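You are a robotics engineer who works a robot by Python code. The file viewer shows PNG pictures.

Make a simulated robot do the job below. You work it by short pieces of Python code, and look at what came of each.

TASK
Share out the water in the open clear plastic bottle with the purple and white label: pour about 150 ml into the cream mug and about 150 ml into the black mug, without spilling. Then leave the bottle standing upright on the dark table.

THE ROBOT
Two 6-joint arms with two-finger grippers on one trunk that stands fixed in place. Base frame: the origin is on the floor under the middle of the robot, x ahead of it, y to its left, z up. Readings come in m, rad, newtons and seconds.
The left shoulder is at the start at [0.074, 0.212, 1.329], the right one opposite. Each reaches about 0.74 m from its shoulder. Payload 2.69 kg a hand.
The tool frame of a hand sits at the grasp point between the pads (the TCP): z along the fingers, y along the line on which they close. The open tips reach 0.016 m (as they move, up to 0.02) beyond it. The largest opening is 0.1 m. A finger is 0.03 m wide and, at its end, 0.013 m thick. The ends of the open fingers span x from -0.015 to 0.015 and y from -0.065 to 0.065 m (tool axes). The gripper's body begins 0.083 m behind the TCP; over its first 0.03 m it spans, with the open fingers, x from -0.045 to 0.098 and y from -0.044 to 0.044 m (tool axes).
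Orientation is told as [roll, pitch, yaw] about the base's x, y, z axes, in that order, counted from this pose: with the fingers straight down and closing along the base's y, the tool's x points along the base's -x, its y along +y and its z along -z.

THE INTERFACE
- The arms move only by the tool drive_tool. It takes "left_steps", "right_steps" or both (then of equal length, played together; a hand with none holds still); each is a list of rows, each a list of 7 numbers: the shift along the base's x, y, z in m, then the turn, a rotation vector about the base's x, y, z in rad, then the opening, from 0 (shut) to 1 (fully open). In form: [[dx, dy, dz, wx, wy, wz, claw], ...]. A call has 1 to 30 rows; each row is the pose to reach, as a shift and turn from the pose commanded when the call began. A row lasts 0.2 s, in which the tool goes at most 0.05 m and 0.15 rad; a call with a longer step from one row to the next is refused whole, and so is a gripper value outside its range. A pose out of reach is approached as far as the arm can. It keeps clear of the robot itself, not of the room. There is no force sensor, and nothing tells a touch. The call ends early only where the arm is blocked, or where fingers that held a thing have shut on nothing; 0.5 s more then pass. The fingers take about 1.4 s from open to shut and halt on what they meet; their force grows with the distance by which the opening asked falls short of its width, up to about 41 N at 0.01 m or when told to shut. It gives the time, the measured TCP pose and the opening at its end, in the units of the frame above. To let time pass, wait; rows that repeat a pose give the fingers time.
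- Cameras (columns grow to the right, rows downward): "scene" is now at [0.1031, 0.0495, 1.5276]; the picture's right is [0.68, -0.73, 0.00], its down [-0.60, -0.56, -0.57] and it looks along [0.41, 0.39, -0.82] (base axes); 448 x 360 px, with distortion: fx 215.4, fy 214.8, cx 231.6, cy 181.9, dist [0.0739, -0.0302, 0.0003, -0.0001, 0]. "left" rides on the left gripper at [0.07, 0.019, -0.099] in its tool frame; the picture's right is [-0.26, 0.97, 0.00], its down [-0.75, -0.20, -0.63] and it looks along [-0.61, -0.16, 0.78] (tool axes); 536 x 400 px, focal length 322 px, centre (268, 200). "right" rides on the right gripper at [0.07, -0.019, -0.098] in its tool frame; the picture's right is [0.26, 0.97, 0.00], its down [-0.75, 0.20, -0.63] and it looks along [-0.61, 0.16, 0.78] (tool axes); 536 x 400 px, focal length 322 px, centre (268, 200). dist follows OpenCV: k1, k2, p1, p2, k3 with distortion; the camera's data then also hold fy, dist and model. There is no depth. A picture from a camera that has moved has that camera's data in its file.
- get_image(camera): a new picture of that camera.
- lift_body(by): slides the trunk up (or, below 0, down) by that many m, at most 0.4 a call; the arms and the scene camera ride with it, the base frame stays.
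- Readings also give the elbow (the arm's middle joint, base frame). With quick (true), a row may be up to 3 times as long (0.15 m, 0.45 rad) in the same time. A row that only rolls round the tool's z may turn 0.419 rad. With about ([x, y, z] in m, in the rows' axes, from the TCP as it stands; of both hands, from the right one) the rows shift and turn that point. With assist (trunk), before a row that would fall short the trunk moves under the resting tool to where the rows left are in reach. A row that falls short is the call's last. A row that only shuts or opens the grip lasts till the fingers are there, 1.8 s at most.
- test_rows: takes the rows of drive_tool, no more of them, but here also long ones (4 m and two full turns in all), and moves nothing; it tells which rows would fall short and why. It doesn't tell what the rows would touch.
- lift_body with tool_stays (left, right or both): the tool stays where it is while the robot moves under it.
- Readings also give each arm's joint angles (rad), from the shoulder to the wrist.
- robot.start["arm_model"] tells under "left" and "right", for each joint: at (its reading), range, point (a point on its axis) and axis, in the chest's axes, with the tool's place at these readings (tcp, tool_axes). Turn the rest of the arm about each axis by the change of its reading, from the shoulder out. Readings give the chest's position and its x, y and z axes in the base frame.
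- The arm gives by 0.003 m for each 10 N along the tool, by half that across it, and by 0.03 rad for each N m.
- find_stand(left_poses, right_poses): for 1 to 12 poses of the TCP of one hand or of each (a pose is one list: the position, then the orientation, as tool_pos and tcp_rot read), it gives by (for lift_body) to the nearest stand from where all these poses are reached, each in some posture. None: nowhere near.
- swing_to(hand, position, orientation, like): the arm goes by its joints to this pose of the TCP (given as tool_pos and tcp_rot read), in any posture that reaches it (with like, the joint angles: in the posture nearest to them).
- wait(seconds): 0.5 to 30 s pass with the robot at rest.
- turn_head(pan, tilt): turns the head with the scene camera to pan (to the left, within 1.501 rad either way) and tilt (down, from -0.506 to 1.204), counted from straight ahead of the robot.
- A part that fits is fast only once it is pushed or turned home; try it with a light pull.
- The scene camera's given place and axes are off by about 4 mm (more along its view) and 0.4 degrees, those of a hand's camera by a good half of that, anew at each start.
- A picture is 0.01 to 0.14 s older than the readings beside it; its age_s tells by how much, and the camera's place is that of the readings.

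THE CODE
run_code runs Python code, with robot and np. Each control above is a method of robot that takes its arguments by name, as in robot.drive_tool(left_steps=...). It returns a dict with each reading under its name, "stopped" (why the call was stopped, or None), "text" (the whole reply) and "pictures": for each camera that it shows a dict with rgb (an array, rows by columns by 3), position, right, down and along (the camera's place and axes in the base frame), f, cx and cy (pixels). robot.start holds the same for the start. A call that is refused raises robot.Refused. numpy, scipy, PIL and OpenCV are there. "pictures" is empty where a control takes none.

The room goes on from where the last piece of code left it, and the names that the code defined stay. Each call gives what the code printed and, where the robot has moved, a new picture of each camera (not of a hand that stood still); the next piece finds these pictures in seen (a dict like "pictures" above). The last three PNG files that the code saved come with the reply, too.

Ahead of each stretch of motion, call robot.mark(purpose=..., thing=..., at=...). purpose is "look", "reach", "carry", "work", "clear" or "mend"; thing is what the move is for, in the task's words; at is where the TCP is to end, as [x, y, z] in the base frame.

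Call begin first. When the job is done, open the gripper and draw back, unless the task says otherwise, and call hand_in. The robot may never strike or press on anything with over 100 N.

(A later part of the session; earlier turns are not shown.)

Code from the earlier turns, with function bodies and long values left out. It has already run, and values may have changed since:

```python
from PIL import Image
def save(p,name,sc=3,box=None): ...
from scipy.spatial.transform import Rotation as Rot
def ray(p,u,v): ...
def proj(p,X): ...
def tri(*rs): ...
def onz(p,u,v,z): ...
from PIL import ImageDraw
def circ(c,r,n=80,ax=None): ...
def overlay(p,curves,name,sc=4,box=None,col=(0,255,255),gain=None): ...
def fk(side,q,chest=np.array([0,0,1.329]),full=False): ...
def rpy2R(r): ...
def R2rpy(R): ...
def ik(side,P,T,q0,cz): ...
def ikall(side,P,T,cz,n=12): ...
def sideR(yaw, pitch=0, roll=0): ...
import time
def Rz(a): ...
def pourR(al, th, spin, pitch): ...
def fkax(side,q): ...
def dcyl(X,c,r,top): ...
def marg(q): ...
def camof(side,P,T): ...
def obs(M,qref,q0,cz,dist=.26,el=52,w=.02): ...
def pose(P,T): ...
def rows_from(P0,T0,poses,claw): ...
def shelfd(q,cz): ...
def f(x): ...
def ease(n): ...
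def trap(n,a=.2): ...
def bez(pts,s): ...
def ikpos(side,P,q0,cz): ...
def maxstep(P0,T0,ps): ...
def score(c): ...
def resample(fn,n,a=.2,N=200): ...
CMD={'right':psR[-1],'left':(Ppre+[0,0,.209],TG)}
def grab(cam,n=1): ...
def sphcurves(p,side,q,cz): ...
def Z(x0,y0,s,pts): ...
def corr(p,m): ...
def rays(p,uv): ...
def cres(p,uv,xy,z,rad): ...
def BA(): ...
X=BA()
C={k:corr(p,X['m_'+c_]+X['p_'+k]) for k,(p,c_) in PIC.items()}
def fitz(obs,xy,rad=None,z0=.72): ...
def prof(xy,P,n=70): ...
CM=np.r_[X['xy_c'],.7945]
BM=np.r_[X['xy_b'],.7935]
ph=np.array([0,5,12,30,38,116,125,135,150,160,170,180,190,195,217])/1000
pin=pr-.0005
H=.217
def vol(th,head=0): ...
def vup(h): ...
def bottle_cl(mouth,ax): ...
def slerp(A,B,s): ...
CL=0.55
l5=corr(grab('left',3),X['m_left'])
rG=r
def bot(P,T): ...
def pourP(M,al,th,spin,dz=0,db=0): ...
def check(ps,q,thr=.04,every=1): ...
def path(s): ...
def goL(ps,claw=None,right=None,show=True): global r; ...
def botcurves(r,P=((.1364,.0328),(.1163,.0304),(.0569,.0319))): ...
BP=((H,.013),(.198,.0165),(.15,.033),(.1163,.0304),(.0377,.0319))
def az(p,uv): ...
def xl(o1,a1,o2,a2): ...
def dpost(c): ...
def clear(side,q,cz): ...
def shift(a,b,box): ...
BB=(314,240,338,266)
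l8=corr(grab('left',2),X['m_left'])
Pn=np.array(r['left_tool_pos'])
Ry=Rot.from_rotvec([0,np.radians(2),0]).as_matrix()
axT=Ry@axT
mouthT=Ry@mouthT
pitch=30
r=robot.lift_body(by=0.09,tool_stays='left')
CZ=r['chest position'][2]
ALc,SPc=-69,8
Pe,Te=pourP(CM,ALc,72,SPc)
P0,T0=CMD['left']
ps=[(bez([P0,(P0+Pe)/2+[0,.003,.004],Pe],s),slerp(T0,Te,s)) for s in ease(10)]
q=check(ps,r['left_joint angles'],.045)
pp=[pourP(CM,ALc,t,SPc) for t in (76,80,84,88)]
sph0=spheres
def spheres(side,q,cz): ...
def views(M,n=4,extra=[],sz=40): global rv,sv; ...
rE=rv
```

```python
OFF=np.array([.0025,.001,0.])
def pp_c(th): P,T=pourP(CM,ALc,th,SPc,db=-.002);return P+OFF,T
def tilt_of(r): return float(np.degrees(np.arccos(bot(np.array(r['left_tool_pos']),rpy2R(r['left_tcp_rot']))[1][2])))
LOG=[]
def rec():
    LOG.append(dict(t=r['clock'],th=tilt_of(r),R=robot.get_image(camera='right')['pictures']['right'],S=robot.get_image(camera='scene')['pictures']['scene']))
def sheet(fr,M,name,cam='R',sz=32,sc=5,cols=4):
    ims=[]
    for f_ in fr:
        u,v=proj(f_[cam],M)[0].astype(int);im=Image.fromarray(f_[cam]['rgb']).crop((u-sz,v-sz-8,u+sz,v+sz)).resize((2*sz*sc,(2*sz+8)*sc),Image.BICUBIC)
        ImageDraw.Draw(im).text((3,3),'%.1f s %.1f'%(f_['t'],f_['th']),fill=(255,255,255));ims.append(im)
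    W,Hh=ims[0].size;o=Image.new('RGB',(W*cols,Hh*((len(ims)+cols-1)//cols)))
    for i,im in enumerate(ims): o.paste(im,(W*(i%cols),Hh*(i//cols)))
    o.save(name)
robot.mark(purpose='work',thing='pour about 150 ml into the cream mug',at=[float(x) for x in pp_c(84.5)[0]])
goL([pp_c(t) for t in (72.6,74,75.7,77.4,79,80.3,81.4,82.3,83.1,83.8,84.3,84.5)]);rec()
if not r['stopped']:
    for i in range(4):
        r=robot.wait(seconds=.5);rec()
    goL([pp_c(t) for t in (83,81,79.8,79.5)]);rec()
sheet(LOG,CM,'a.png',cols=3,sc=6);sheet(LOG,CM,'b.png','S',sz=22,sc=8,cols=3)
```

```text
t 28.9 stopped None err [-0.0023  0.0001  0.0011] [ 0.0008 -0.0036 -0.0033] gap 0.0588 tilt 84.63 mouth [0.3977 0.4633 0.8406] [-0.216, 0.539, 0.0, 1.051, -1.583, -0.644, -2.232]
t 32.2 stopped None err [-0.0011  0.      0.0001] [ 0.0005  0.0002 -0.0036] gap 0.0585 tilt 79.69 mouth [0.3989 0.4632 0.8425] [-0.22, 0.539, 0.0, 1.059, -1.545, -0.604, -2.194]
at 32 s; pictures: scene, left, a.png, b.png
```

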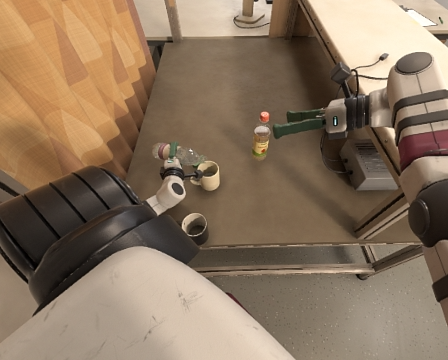

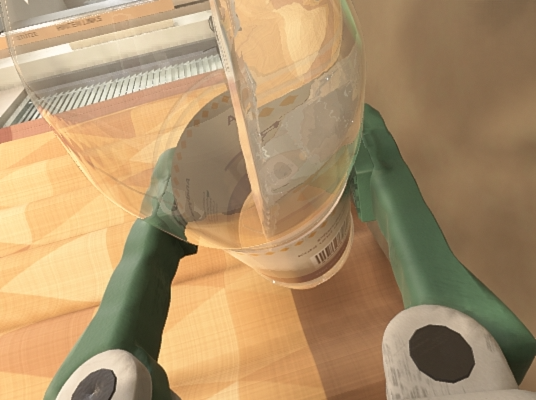

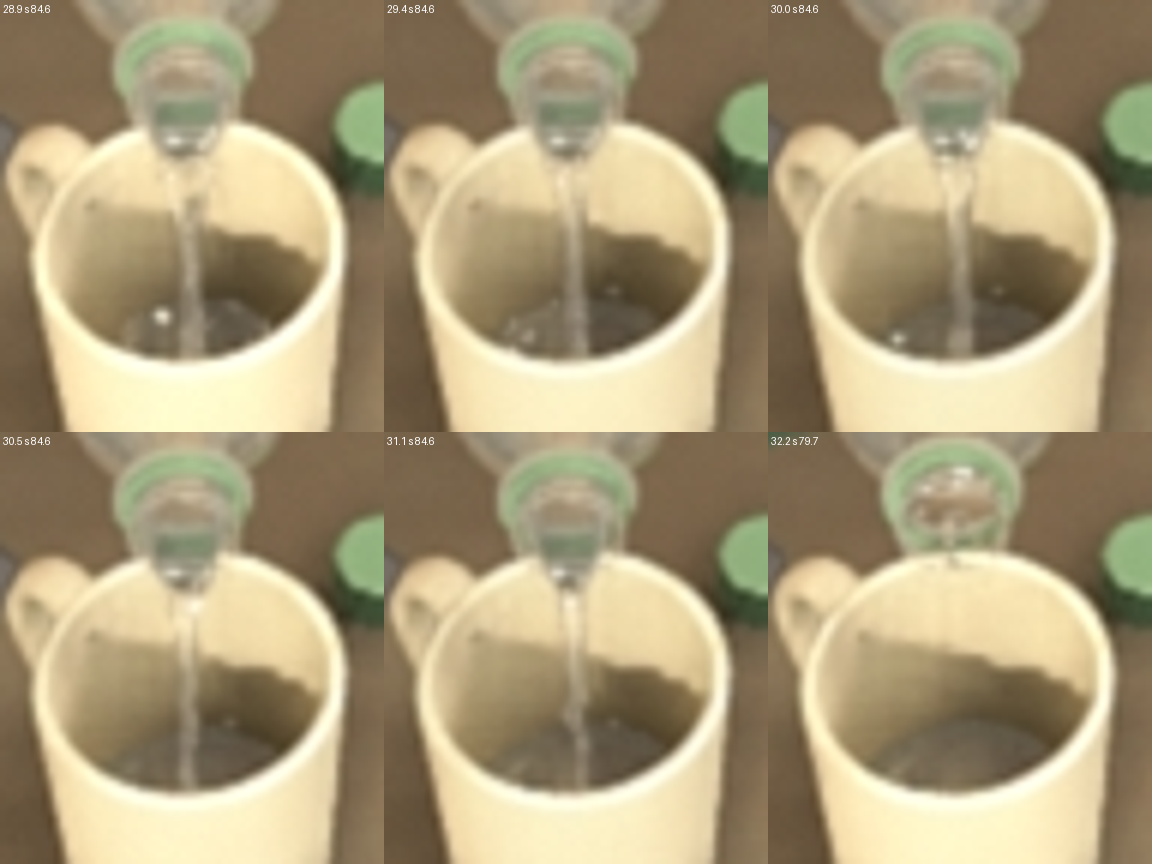

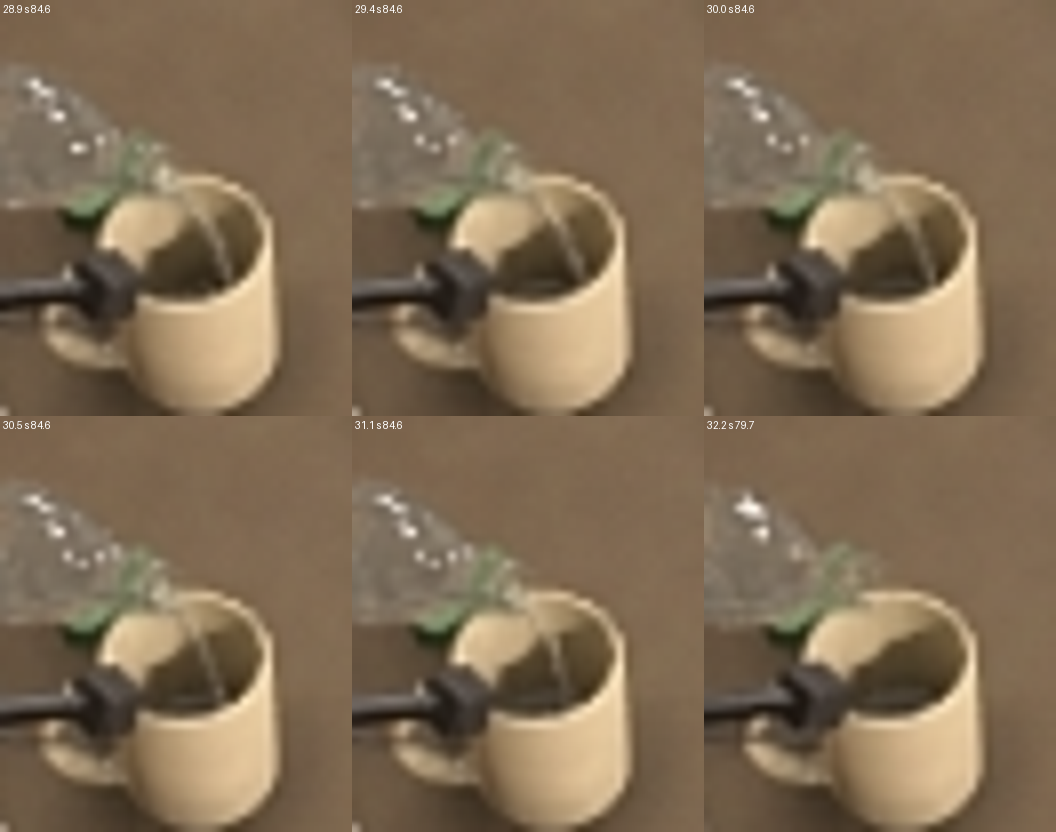

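```python
from scipy.ndimage import map_coordinates, gaussian_filter1d
def samp(p,uv):
    a=p.get('f32',p['rgb']).astype(np.float32)
    return np.stack([map_coordinates(a[...,k],[uv[:,1]-.5,uv[:,0]-.5],order=1,mode='nearest') for k in range(3)],-1)
def align(p,M,rad):
    uv=proj(p,circ(M-[0,0,.0007],rad,60)[:-1]);c=uv.mean(0);n=uv-c;n/=np.linalg.norm(n,axis=1,keepdims=True)
    g=p.get('f32',p['rgb'])[...,2].astype(np.float32);d=np.arange(-3,3.01,.2);D=np.stack(np.meshgrid(d,d),-1).reshape(-1,1,2)
    f=lambda o:map_coordinates(g,[(uv+n*o+D)[...,1]-.5,(uv+n*o+D)[...,0]-.5],order=1)
    sc=(f(0)-np.maximum(f(1.6),f(-1.6))).mean(1);return D[sc.argmax(),0]
def unwrap(p,M,rin,off,zs,angs):
    v=M[:2]-p['position'][:2];a0=np.arctan2(v[1],v[0]);A,Zz=np.meshgrid(a0+np.radians(angs),zs)
    Xp=np.c_[M[0]+rin*np.cos(A).ravel(),M[1]+rin*np.sin(A).ravel(),Zz.ravel()]
    return samp(p,proj(p,Xp)+off).reshape(len(zs),len(angs),3)
def shifted(p,off): q=dict(p);q['cx']=p['cx']+off[0];q['cy']=p['cy']+off[1];return q
rv=corr(grab('right',8),X['m_right']);sv=corr(grab('scene',8),X['m_scene'])
ZS=np.arange(.695,.7701,.001);ANG=np.r_[-45:-13:3,15:46:3]
off=align(rv,CM,.0378);offE=align(rE,CM,.0378);print(off,offE)
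U=unwrap(rv,CM,.0353,off,ZS,ANG).mean(1);UE=unwrap(rE,CM,.0353,offE,ZS,ANG).mean(1)
for z,u,e in list(zip(ZS,U,UE))[:50:2]: print('%.3f'%z,u.round(),'%.3f'%(u[2]/u[1]),e.round(),'%.3f'%(e[2]/e[1]))
overlay(shifted(rv,off),[circ(CM,.0378)]+prof(CM[:2],[(.725,.0353),(.745,.0353)],50),'a.png',16,(270,108,335,175),gain=.7)
overlay(sv,[circ(CM,.0378)]+prof(CM[:2],[(.725,.0353),(.745,.0353)],50),'b.png',24,(188,152,228,192),gain=.6)
l9=corr(grab('left',3),X['m_left']);save(l9,'c.png',3.5,(130,0,400,300));r9=r
```

```text
[-0.6  1.2] [-0.4  1.2]
0.695 [200. 193. 166.] 0.860 [190. 182. 154.] 0.845
0.697 [190. 181. 156.] 0.859 [178. 169. 142.] 0.840
0.699 [180. 171. 147.] 0.856 [167. 158. 132.] 0.835
0.701 [171. 162. 138.] 0.852 [157. 147. 121.] 0.827
0.703 [162. 152. 129.] 0.847 [148. 137. 112.] 0.817
0.705 [155. 144. 121.] 0.840 [139. 127. 102.] 0.802
0.707 [148. 136. 113.] 0.832 [131. 118.  92.] 0.781
0.709 [140. 128. 105.] 0.820 [124. 110.  83.] 0.758
0.711 [132. 119.  96.] 0.807 [116. 102.  75.] 0.732
0.713 [124. 112.  89.] 0.795 [111.  96.  68.] 0.708
0.715 [118. 106.  83.] 0.787 [107.  91.  63.] 0.688
0.717 [115. 103.  81.] 0.785 [105.  89.  60.] 0.677
0.719 [116. 104.  82.] 0.787 [105.  89.  60.] 0.673
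0.721 [119. 107.  85.] 0.790 [107.  91.  61.] 0.675
0.723 [120. 108.  84.] 0.779 [109.  93.  63.] 0.678
0.725 [116. 103.  77.] 0.752 [111.  95.  64.] 0.681
0.727 [113.  98.  71.] 0.722 [113.  97.  66.] 0.684
0.729 [113.  98.  68.] 0.702 [115.  99.  68.] 0.686
0.731 [116. 100.  69.] 0.695 [117. 101.  69.] 0.689
0.733 [119. 103.  71.] 0.695 [120. 103.  71.] 0.692
0.735 [123. 106.  74.] 0.697 [122. 105.  73.] 0.694
0.737 [126. 109.  76.] 0.700 [125. 108.  75.] 0.698
0.739 [129. 112.  79.] 0.704 [128. 111.  78.] 0.702
0.741 [131. 114.  81.] 0.706 [131. 114.  80.] 0.706
0.743 [134. 116.  83.] 0.709 [134. 116.  82.] 0.708
at 33 s; pictures: a.png, b.png, c.png
```

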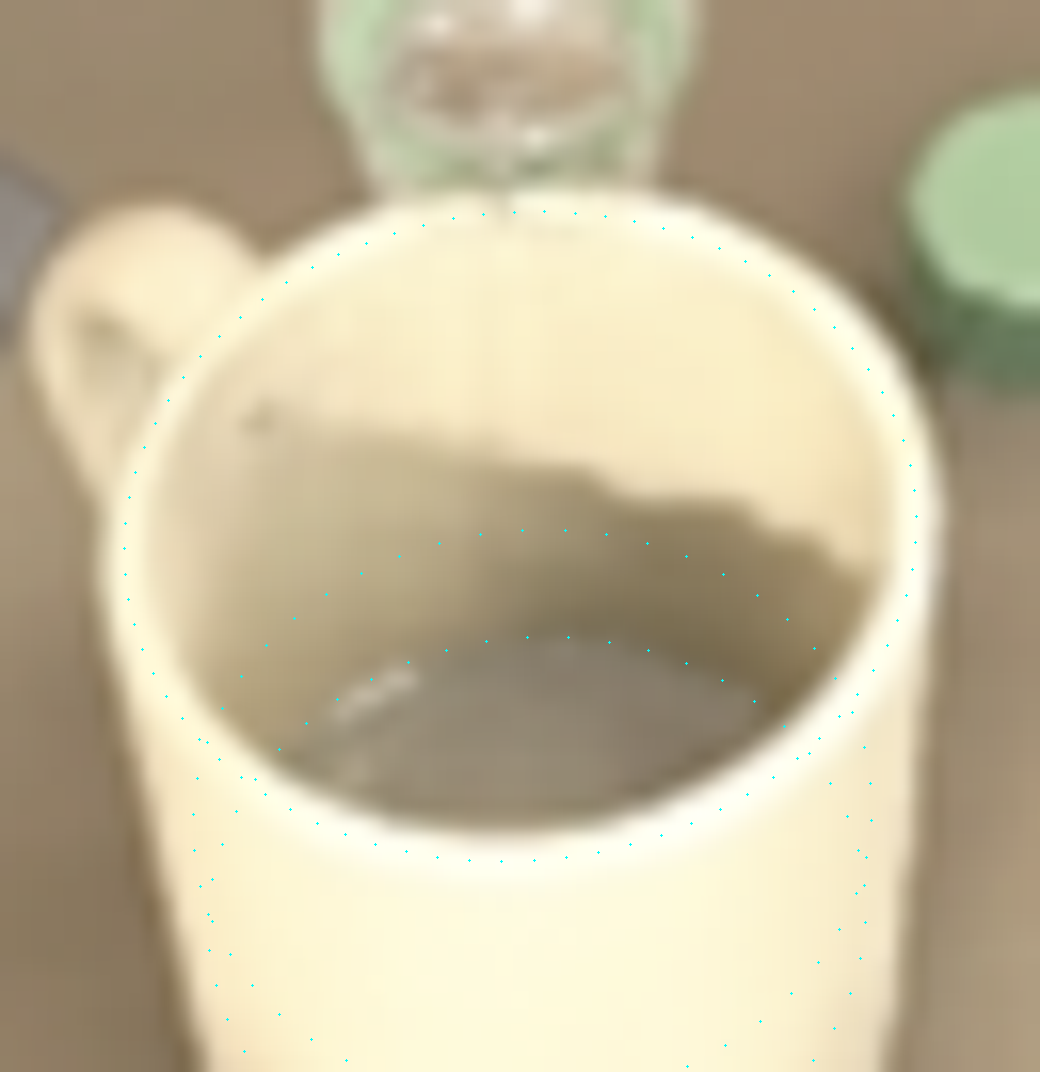

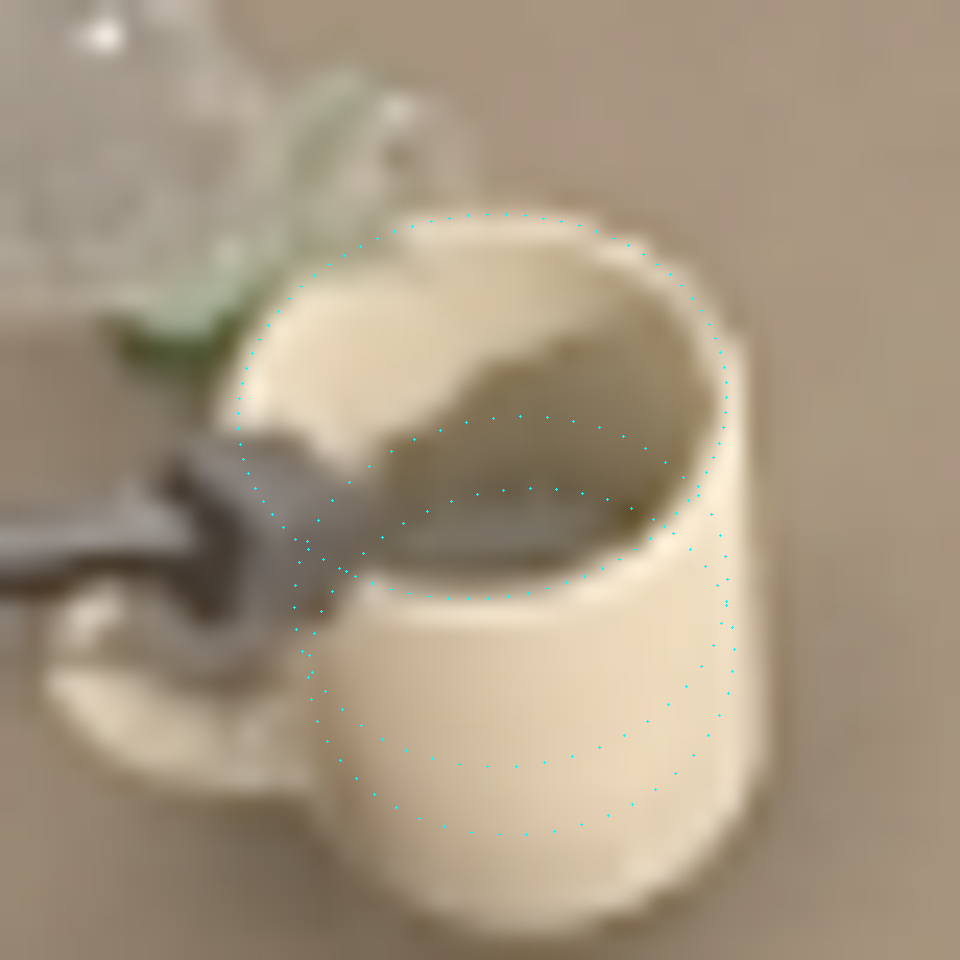

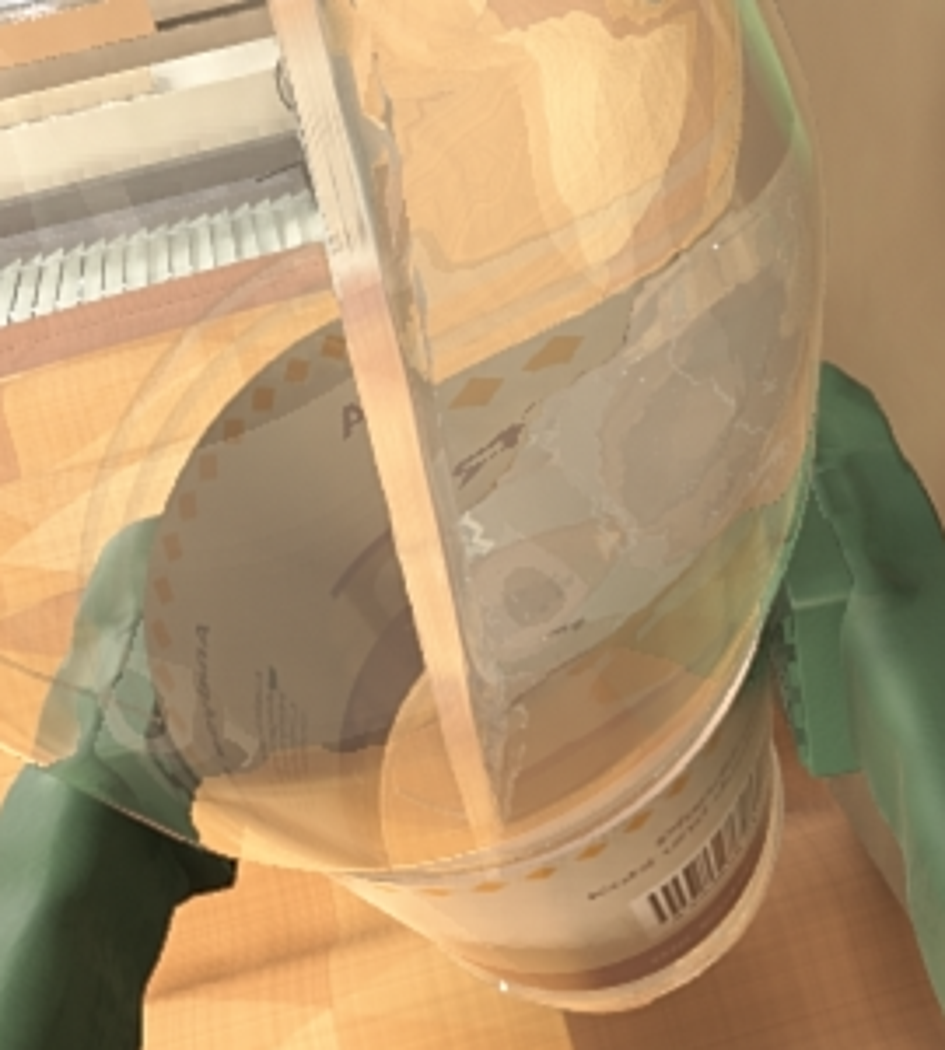

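```python
def toolcam(p,r):
    P=np.array(r['left_tool_pos']);T=rpy2R(r['left_tcp_rot']);q=dict(p)
    q['position']=T.T@(p['position']-P)
    for k in ('right','down','along'): q[k]=T.T@p[k]
    return q
print(toolcam(l9,r9)['position'],toolcam(l5,rG)['position'])
TC=toolcam(l5,rG)
ey=np.array([0,1.,0]);ey=ey-axT*(ey@axT);ey/=np.linalg.norm(ey);ex=np.cross(ey,axT)
def wline(T,lev,hs):
    up=T.T@[0,0,1.];c=up@axT;s=np.sqrt(1-c*c);e1=(up-c*axT)/s;e2=np.cross(axT,e1);rad=np.interp(hs,ph,pin);a=(lev-hs*c)/s;ok=abs(a)<rad;b=np.sqrt(np.maximum(rad**2-a*a,0))
    o=[]
    for sg in (1,-1):
        v=np.outer(a,e1)+sg*np.outer(b,e2);v=v-.04*np.outer(v@ey,ey)
        o.append((mouthT-np.outer(H-hs,axT)+v)[ok])
    return sorted(o,key=lambda z:-z[:,2].mean())
def vlev(th,lev):
    t=np.radians(th);return vol(th,lev-(H*np.cos(t)-.011*np.sin(t)))
def bottle_vol(T,far,near=None):
    th=np.degrees(np.arccos((T@axT)[2]));hs=np.linspace(.002,.21,1500);out=[]
    for k,uv in enumerate((far,near)):
        if uv is None: continue
        best=[]
        for lev in np.arange(-.02,.10,.0001):
            V=vlev(th,lev)
            if not 40<V<480: continue
            c=proj(TC,wline(T,lev,hs)[k]);best.append((np.linalg.norm(c[None]-uv[:,None],axis=2).min(1).mean(),V))
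        out.append(np.round(min(best),1))
    return round(th,2),out
print('now',bottle_vol(rpy2R(r9['left_tcp_rot']),Z(130,0,3.5,[(272,0),(315,200),(372,440),(425,670)])))
T72=Rot.from_rotvec([.0048,-.0028,-.0042]).as_matrix()@Te
print('72',bottle_vol(T72,Z(0,0,1,[(202,0),(212,80),(222,160)]),Z(0,0,1,[(259,0),(262,100)])))
print('57',bottle_vol(rpy2R([-1.211,.474,2.376]),Z(0,0,2,[(462,0),(440,100),(423,200),(413,330)]),Z(0,0,2,[(631,0),(622,180),(597,330),(560,425)])))
def level(p,M,rim,rin,ref,zlo=.712,angs=ANG):
    off=align(p,M,rim);U=unwrap(p,M,rin,off,ZS,angs)
    d=np.median(U[...,2]/U[...,1]-ref[...,2]/ref[...,1],axis=1);g=-gaussian_filter1d(d,2,order=1);g[ZS<zlo]=0;g[ZS>.757]=0;i=g.argmax()
    return ZS[i]+.001*.5*(g[i-1]-g[i+1])/(g[i-1]-2*g[i]+g[i+1])
REFc=unwrap(rE,CM,.0353,offE,ZS,ANG)
t0=time.time()
for f_ in LOG: print(f_['t'],round(f_['th'],2),level(corr(f_['R'],X['m_right']),CM,.0378,.0353,REFc,.708).round(4))
print(level(rv,CM,.0378,.0353,REFc),time.time()-t0)
```

```text
[ 0.0681  0.0196 -0.1004] [ 0.0678  0.018  -0.0999]
now (np.float64(79.69), [array([  1.2, 340.6])])
72 (np.float64(72.36), [array([  0.9, 404. ]), array([  4.2, 385.4])])
57 (np.float64(56.66), [array([  1.1, 402.3]), array([  2.5, 407. ])])
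28.9 84.63 0.7179
29.4 84.63 0.7203
30.0 84.63 0.7141
30.5 84.63 0.7223
31.1 84.63 0.7248
32.2 79.69 0.724
0.7254833959392272 0.076995849609375
at 33 s; pictures: none, as the robot has not moved
```

```python
THS=np.arange(70,100,.5);HS=np.arange(-.03,.022,.0005)
VT=np.array([[vol(t,h_) for h_ in HS] for t in THS])
def head(th,V):
    i=int((th-70)/.5);w=(th-THS[i])/.5
    return np.interp(V,VT[i]*(1-w)+VT[i+1]*w,HS)
yy=np.linspace(0,.022,200);ww=2*np.sqrt(np.maximum(.011**2-(yy-.011)**2,0))
QT=np.array([(ww*np.sqrt(2*9.81*np.maximum(h_-yy,0))).sum()*(yy[1]-yy[0])*1e6 for h_ in HS])
def simul(V,ts,ths,k,dl=0):
    V0=V
    for t in np.arange(ts[0],ts[-1]+.5,.02):
        V-=k*np.interp(head(np.interp(t,ts,ths)+dl,V),HS,QT)*.02
    return V0-V
def traj(th0,seq): return np.arange(len(seq)+1)*.2,np.r_[th0,seq]
up1=[72.6,74,75.7,77.4,79,80.3,81.4,82.3,83.1,83.8,84.3,84.5]
ts1=np.r_[np.arange(13)*.2,2.4+2.45,2.4+2.45+np.arange(1,5)*.2];th1=np.r_[72,up1,84.5,83,81,79.8,79.5]+.13
from scipy.optimize import brentq
V0=407
def seq2(top,n,th0=79.5,end=81): return list(th0+(top-th0)*ease(7))+[top]*n+list(top+(end-top)*np.array([.3,.7,.94,1]))
for got in (64,69,74):
  for dl in (-.7,0,.7):
    k=brentq(lambda k:simul(V0,ts1,th1,k,dl)-got,.1,3)
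    print(got,dl,round(k,2),[round(got+simul(V0-got,*traj(79.63,np.array(seq2(top,n))+.13),k,dl),1) for top,n in ((87.5,14),(87.5,18),(88,13),(88,15))])
```

```text
64 -0.7 1.1 [np.float64(135.8), np.float64(142.1), np.float64(144.0), np.float64(148.0)]
64 0 0.7 [np.float64(135.1), np.float64(142.6), np.float64(142.0), np.float64(146.7)]
64 0.7 0.49 [np.float64(134.3), np.float64(142.8), np.float64(140.2), np.float64(145.3)]
69 -0.7 1.33 [np.float64(141.9), np.float64(147.7), np.float64(150.7), np.float64(154.3)]
69 0 0.82 [np.float64(141.5), np.float64(148.8), np.float64(149.0), np.float64(153.4)]
69 0.7 0.56 [np.float64(141.1), np.float64(149.4), np.float64(147.4), np.float64(152.4)]
74 -0.7 1.62 [np.float64(147.7), np.float64(153.0), np.float64(156.9), np.float64(160.3)]
74 0 0.96 [np.float64(147.7), np.float64(154.5), np.float64(155.6), np.float64(159.8)]
74 0.7 0.65 [np.float64(147.6), np.float64(155.6), np.float64(154.3), np.float64(159.2)]
at 33 s; pictures: none, as the robot has not moved
```

```python
goL([pp_c(t) for t in seq2(88,13,end=80)])
rv=corr(grab('right',14),X['m_right']);rv=corr(grab('right',8),X['m_right']);sv=corr(grab('scene',6),X['m_scene'])
zl=level(rv,CM,.0378,.0353,REFc);print(zl,(zl-.7255)*np.pi*.0353**2*1e6)
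overlay(shifted(rv,align(rv,CM,.0378)),[circ(CM,.0378)]+prof(CM[:2],[(zl,.0353)],50),'a.png',14,(270,108,335,175),gain=.7)
l10=corr(grab('left',3),X['m_left']);save(l10,'c.png',3.5,(130,0,400,300));r10=r;print(shift(l9,l10,BB))
save(rv,'b.png',2.5)
```

```text
t 38.1 stopped None err [-0.0013 -0.0007  0.001 ] [ 0.0031  0.0039 -0.0022] gap 0.0585 tilt 80.40 mouth [0.3989 0.4624 0.8428] [-0.218, 0.541, 0.0, 1.063, -1.538, -0.606, -2.213]
0.7480150739379023 88.13992182159679
(array([0., 0.]), 1.0)
at 39 s; pictures: scene, a.png, c.png, b.png
```

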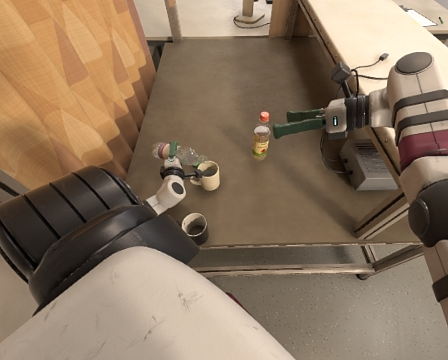

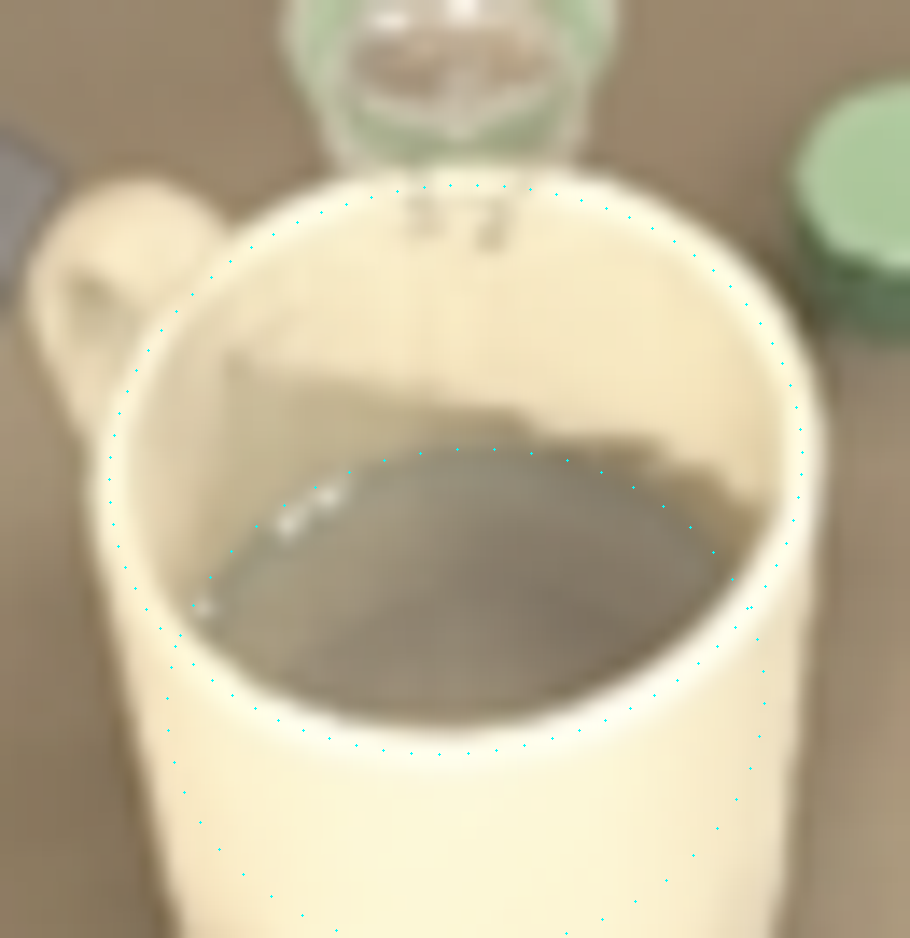

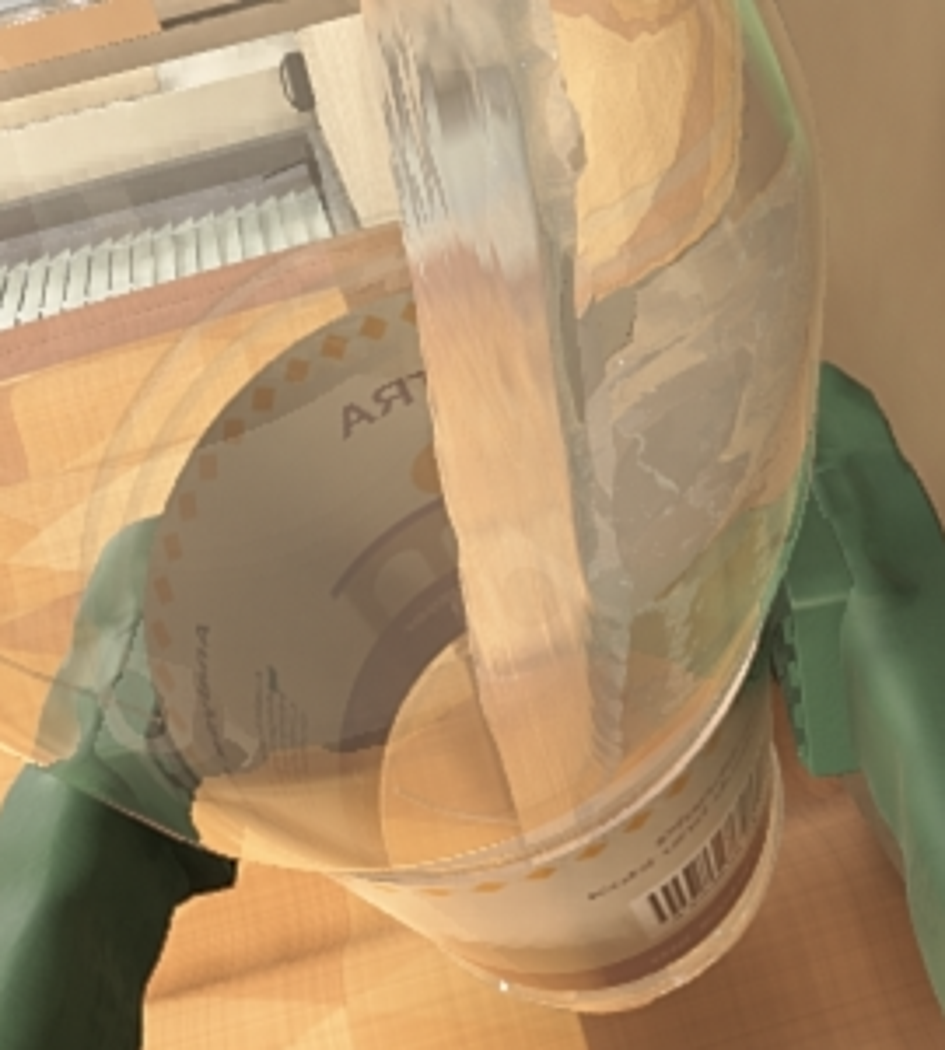

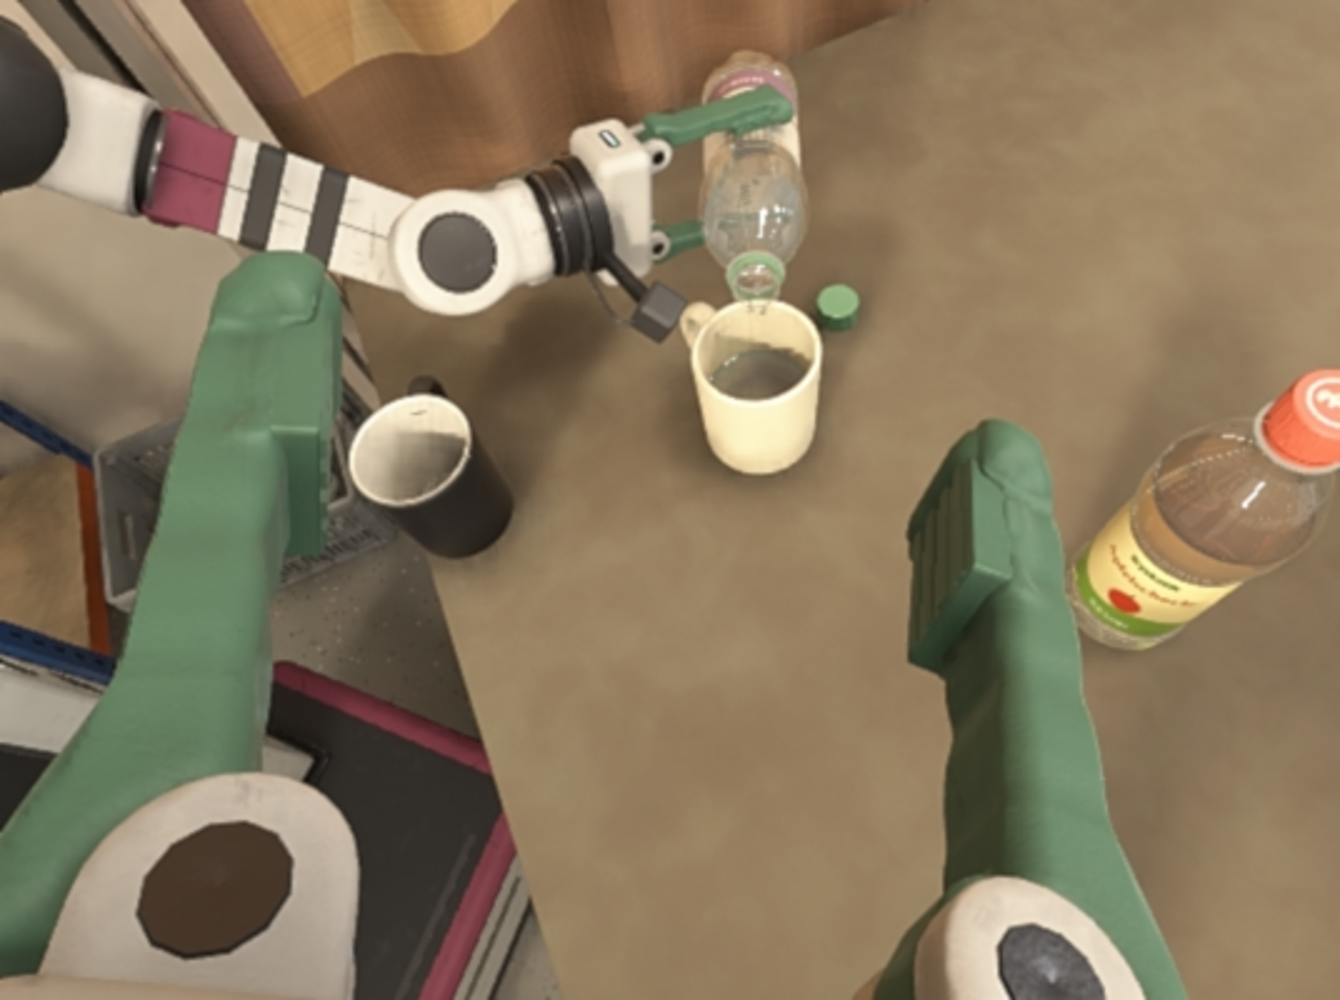

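```python
print('now',bottle_vol(rpy2R(r10['left_tcp_rot']),Z(130,0,3.5,[(362,0),(398,200),(432,400),(465,600),(500,770)]),Z(130,0,3.5,[(550,0),(578,200),(584,420)])))
rv=corr(grab('right',8),X['m_right']);print(level(rv,CM,.0378,.0353,REFc));rB0=rv
CZ=r['chest position'][2];print(CZ)
ALb,SPb=-77,10
def pp_b(th): P,T=pourP(BM,ALb,th,SPb,db=0);return P+OFFb,T
OFFb=np.array([.001,0,0])
P0,T0=CMD['left'];Pe,Te=pp_b(78)
def mk(x):
    def path(s):
        b=4*s*(1-s)
        P=bez([P0,P0+(Pe-P0)/3+x[0:3],P0+(Pe-P0)*2/3+x[3:6],Pe],s)
        return P,pourR(ALc+(ALb-ALc)*s+x[6]*b,80-2*s-8*b,SPc+(SPb-SPc)*s+x[7]*b,pitch)[0]
    return path
def score(x):
    q=np.array(r['left_joint angles']);c=0;path=mk(x)
    for s in np.linspace(0,1,10)[1:-1]:
        P,T=path(s);q,e=ik('left',P,T,q,CZ);cl=clear('left',q,CZ);bc=bottle_cl(*bot(P,T))
        c+=sum(max(0,(.045 if k=='post' else .032)-v[0])**2 for k,v in cl.items())+sum(max(0,.032-v)**2 for v in bc.values())+e*.1+(max(0,q[5]+.4)*.05)**2+(max(0,.3-marg(q))*.1)**2
    return c+.005*(x[:6]**2).sum()+1e-7*(x[6:]**2).sum()
x=np.array([0,0,.04,0,0,.04,8,0]);best=(score(x),x);rs=np.random.RandomState(0);t0=time.time()
while time.time()-t0<35:
    x=best[1]+rs.randn(8)*np.array([.008]*6+[3,2])*(rs.rand(8)<.5);v=score(x)
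    if v<best[0]: best=(v,x)
print(best);xT=best[1]
psT=resample(mk(xT),18,.4);q=check(psT,r['left_joint angles'],.05)
pp=[pp_b(t) for t in (84,90,96)];check(pp,q,.05)
print(robot.test_rows(left_steps=rows_from(P0,T0,psT+pp,CL))['text'])
```

```text
now (np.float64(80.4), [array([  2. , 251.6]), array([  3.3, 235.6])])
0.7482372162998654
1.229
(np.float64(8.111266271104322e-05), array([ 0.0181, -0.0108,  0.0791, -0.0295,  0.0228,  0.0472,  8.    ,  1.3251]))
0 [0.358 0.574 0.822] tilt 80 [-0.22  0.54  1.06 -1.53 -0.61 -2.21] e0.000 {'cream': (0.018, 'cam'), 'chandle': (0.019, 'corner'), 'bhandle': (0.03, 'fore'), 'post': (0.043, 'upper')} {'cream': 0.02, 'chandle': 0.029}
1 [0.357 0.572 0.826] tilt 79 [-0.23  0.53  1.1  -1.48 -0.61 -2.26] e0.000 {'cream': (0.023, 'cam'), 'chandle': (0.021, 'fing'), 'black': (0.048, 'fore'), 'bhandle': (0.029, 'fore'), 'post': (0.042, 'upper')} {'cream': 0.021, 'chandle': 0.031}
2 [0.353 0.568 0.831] tilt 79 [-0.25  0.53  1.16 -1.41 -0.62 -2.33] e0.000 {'cream': (0.032, 'cam'), 'chandle': (0.024, 'fing'), 'black': (0.044, 'fore'), 'bhandle': (0.027, 'fore'), 'post': (0.041, 'upper')} {'cream': 0.025, 'chandle': 0.033}
3 [0.348 0.562 0.839] tilt 77 [-0.28  0.51  1.25 -1.32 -0.64 -2.42] e0.000 {'cream': (0.043, 'cam'), 'chandle': (0.029, 'fing'), 'black': (0.039, 'fore'), 'bhandle': (0.028, 'fore'), 'post': (0.04, 'upper')} {'cream': 0.032, 'chandle': 0.038}
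4 [0.34  0.555 0.847] tilt 76 [-0.32  0.5   1.35 -1.23 -0.67 -2.52] e0.000 {'chandle': (0.033, 'fing'), 'black': (0.038, 'fore'), 'bhandle': (0.033, 'fore'), 'post': (0.041, 'upper')} {'cream': 0.04, 'chandle': 0.045}
5 [0.328 0.547 0.856] tilt 74 [-0.37  0.49  1.46 -1.15 -0.7  -2.6 ] e0.000 {'chandle': (0.04, 'fing'), 'black': (0.041, 'fore'), 'bhandle': (0.042, 'fore'), 'post': (0.044, 'upper')} {'cream': 0.049}
6 [0.312 0.537 0.863] tilt 73 [-0.44  0.47  1.56 -1.09 -0.73 -2.65] e0.000 {'chandle': (0.045, 'fing'), 'black': (0.049, 'fore'), 'post': (0.047, 'fore')} {}
7 [0.292 0.527 0.867] tilt 72 [-0.51  0.46  1.64 -1.09 -0.74 -2.65] e0.000 {'post': (0.047, 'fore')} {}
8 [0.273 0.517 0.866] tilt 71 [-0.58  0.44  1.69 -1.12 -0.72 -2.62] e0.000 {} {}
9 [0.253 0.508 0.862] tilt 71 [-0.64  0.43  1.7  -1.21 -0.69 -2.54] e0.000 {} {}
10 [0.235 0.497 0.855] tilt 72 [-0.7   0.41  1.68 -1.34 -0.65 -2.42] e0.000 {} {}
11 [0.221 0.486 0.846] tilt 73 [-0.74  0.4   1.65 -1.49 -0.63 -2.29] e0.000 {'bhandle': (0.046, 'fing')} {}
12 [0.21  0.476 0.838] tilt 74 [-0.77  0.39  1.61 -1.63 -0.62 -2.17] e0.000 {'black': (0.046, 'cam'), 'bhandle': (0.036, 'fing')} {}
13 [0.203 0.467 0.83 ] tilt 76 [-0.78  0.39  1.58 -1.76 -0.62 -2.08] e0.000 {'black': (0.036, 'cam'), 'bhandle': (0.029, 'fing')} {'black': 0.041, 'bhandle': 0.038}
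14 [0.198 0.46  0.824] tilt 77 [-0.79  0.38  1.55 -1.85 -0.62 -2.01] e0.000 {'black': (0.028, 'cam'), 'bhandle': (0.025, 'fing')} {'black': 0.031, 'bhandle': 0.027}
15 [0.195 0.455 0.82 ] tilt 78 [-0.79  0.37  1.53 -1.92 -0.63 -1.97] e0.000 {'black': (0.024, 'cam'), 'bhandle': (0.022, 'fing')} {'black': 0.024, 'bhandle': 0.02}
16 [0.194 0.452 0.818] tilt 78 [-0.79  0.37  1.52 -1.95 -0.63 -1.95] e0.000 {'black': (0.021, 'cam'), 'bhandle': (0.02, 'fing')} {'black': 0.021, 'bhandle': 0.016}
17 [0.194 0.451 0.817] tilt 78 [-0.79  0.37  1.52 -1.96 -0.64 -1.94] e0.000 {'black': (0.02, 'cam'), 'bhandle': (0.019, 'fing')} {'black': 0.02, 'bhandle': 0.014}
0 [0.193 0.453 0.826] tilt 84 [-0.79  0.36  1.51 -1.98 -0.69 -2.02] e0.000 {'black': (0.017, 'cam'), 'bhandle': (0.026, 'fing')} {'black': 0.021, 'bhandle': 0.018}
1 [0.193 0.453 0.836] tilt 90 [-0.79  0.35  1.52 -1.99 -0.74 -2.11] e0.000 {'black': (0.015, 'cam'), 'bhandle': (0.032, 'fing')} {'black': 0.023, 'bhandle': 0.024}
2 [0.193 0.453 0.848] tilt 96 [-0.79  0.34  1.53 -2.01 -0.79 -2.2 ] e0.000 {'black': (0.014, 'cam'), 'bhandle': (0.039, 'fing')} {'black': 0.026, 'bhandle': 0.03}
every row is in reach
at 39 s; pictures: scene
```

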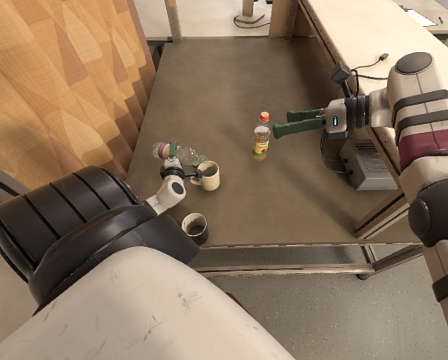

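```python
J=fk('left',q,np.array([0,0,CZ]),True)[2];print(J[3])
cv_=[circ([J[3][0],J[3][1],z],.08,40) for z in (0,.25,.5,.75,.9,1.0,1.1)]
overlay(C['r2'],cv_,'a.png',3,(0,0,300,400));overlay(rv,cv_,'b.png',3,(0,0,300,400));overlay(C['sc3'],cv_,'c.png',4,(0,130,230,360))
```

```text
[-0.129   0.2937  1.029 ]
at 39 s; pictures: a.png, b.png, c.png
```

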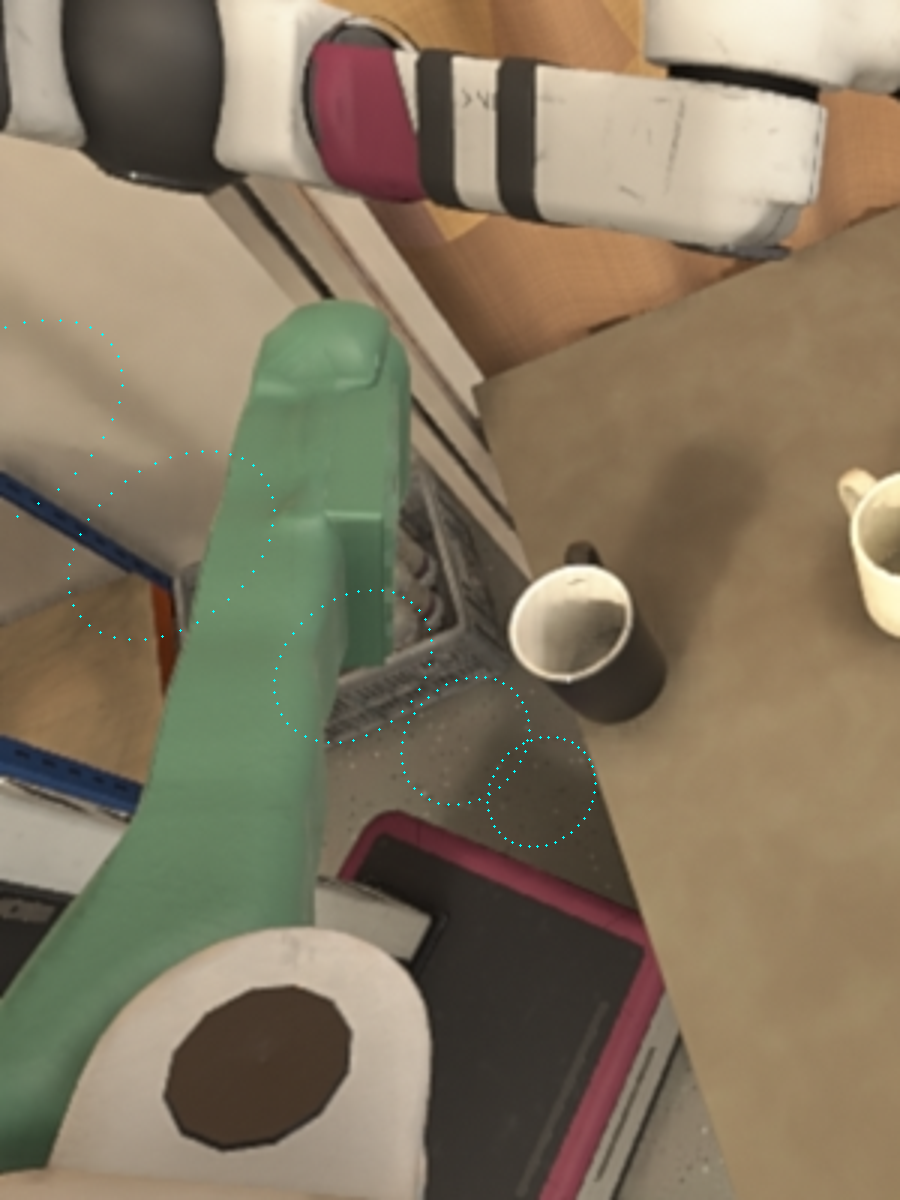

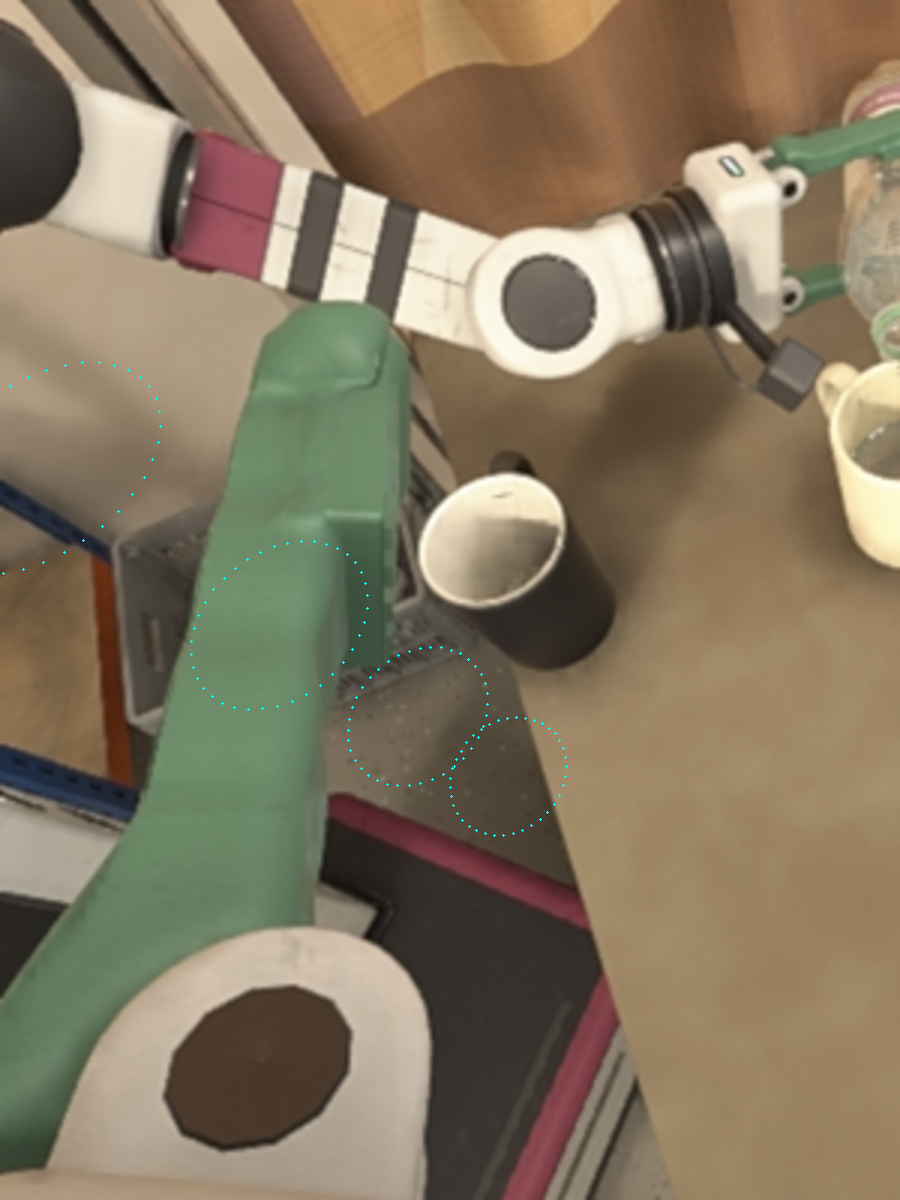

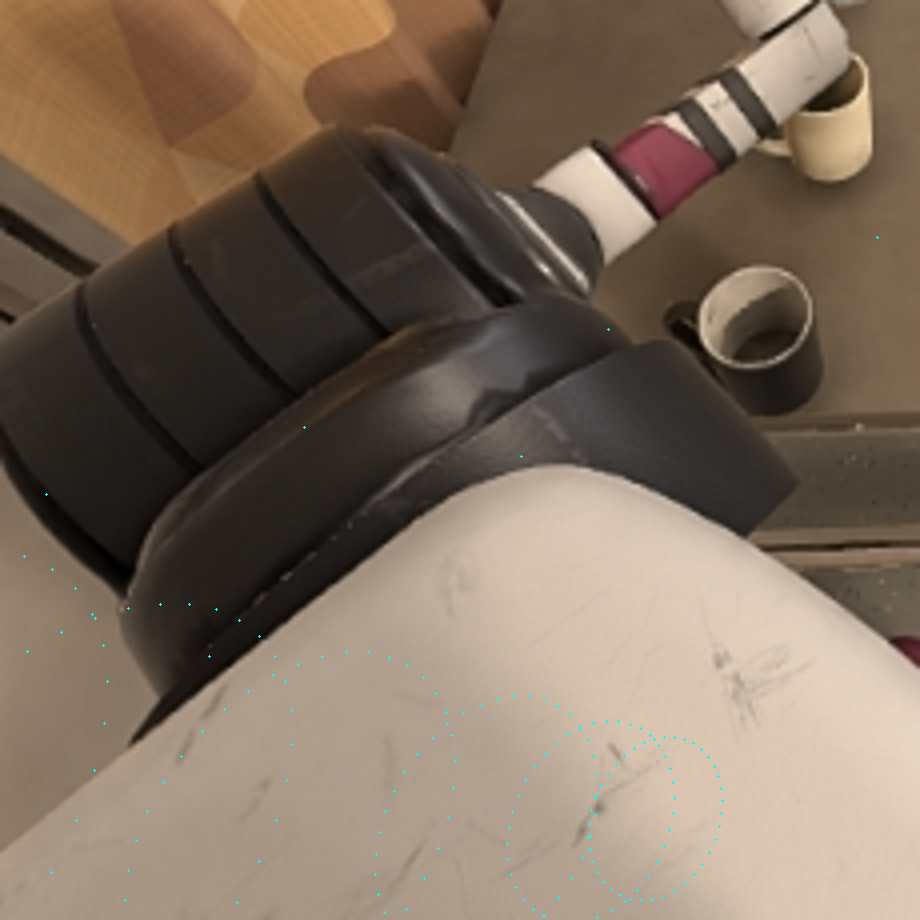

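```python
psT=resample(mk(xT),20,.4)
robot.mark(purpose='carry',thing='the bottle, to the black mug',at=[float(x) for x in psT[-1][0]])
goL(psT)
if r['stopped']: CMD['left']=(np.array(r['left_tool_pos']),rpy2R(r['left_tcp_rot']))
views(BM,6);rEb=rv;print(r['chest position']);save(rv,'c.png',2.5)
l11=corr(grab('left',3),X['m_left']);r11=r;print(shift(l10,l11,BB))
```

```text
t 43.8 stopped None err [-0.0013 -0.0005 -0.    ] [-0.0025  0.0016 -0.0014] gap 0.0585 tilt 78.04 mouth [0.2175 0.3348 0.8427] [-0.803, 0.365, 0.0, 1.522, -1.969, -0.635, -1.934]
[0.0011, 0.0011, 1.229]
(array([ 0.   , -0.125]), 0.9)
at 44 s; pictures: scene, left, a.png, b.png, c.png
```

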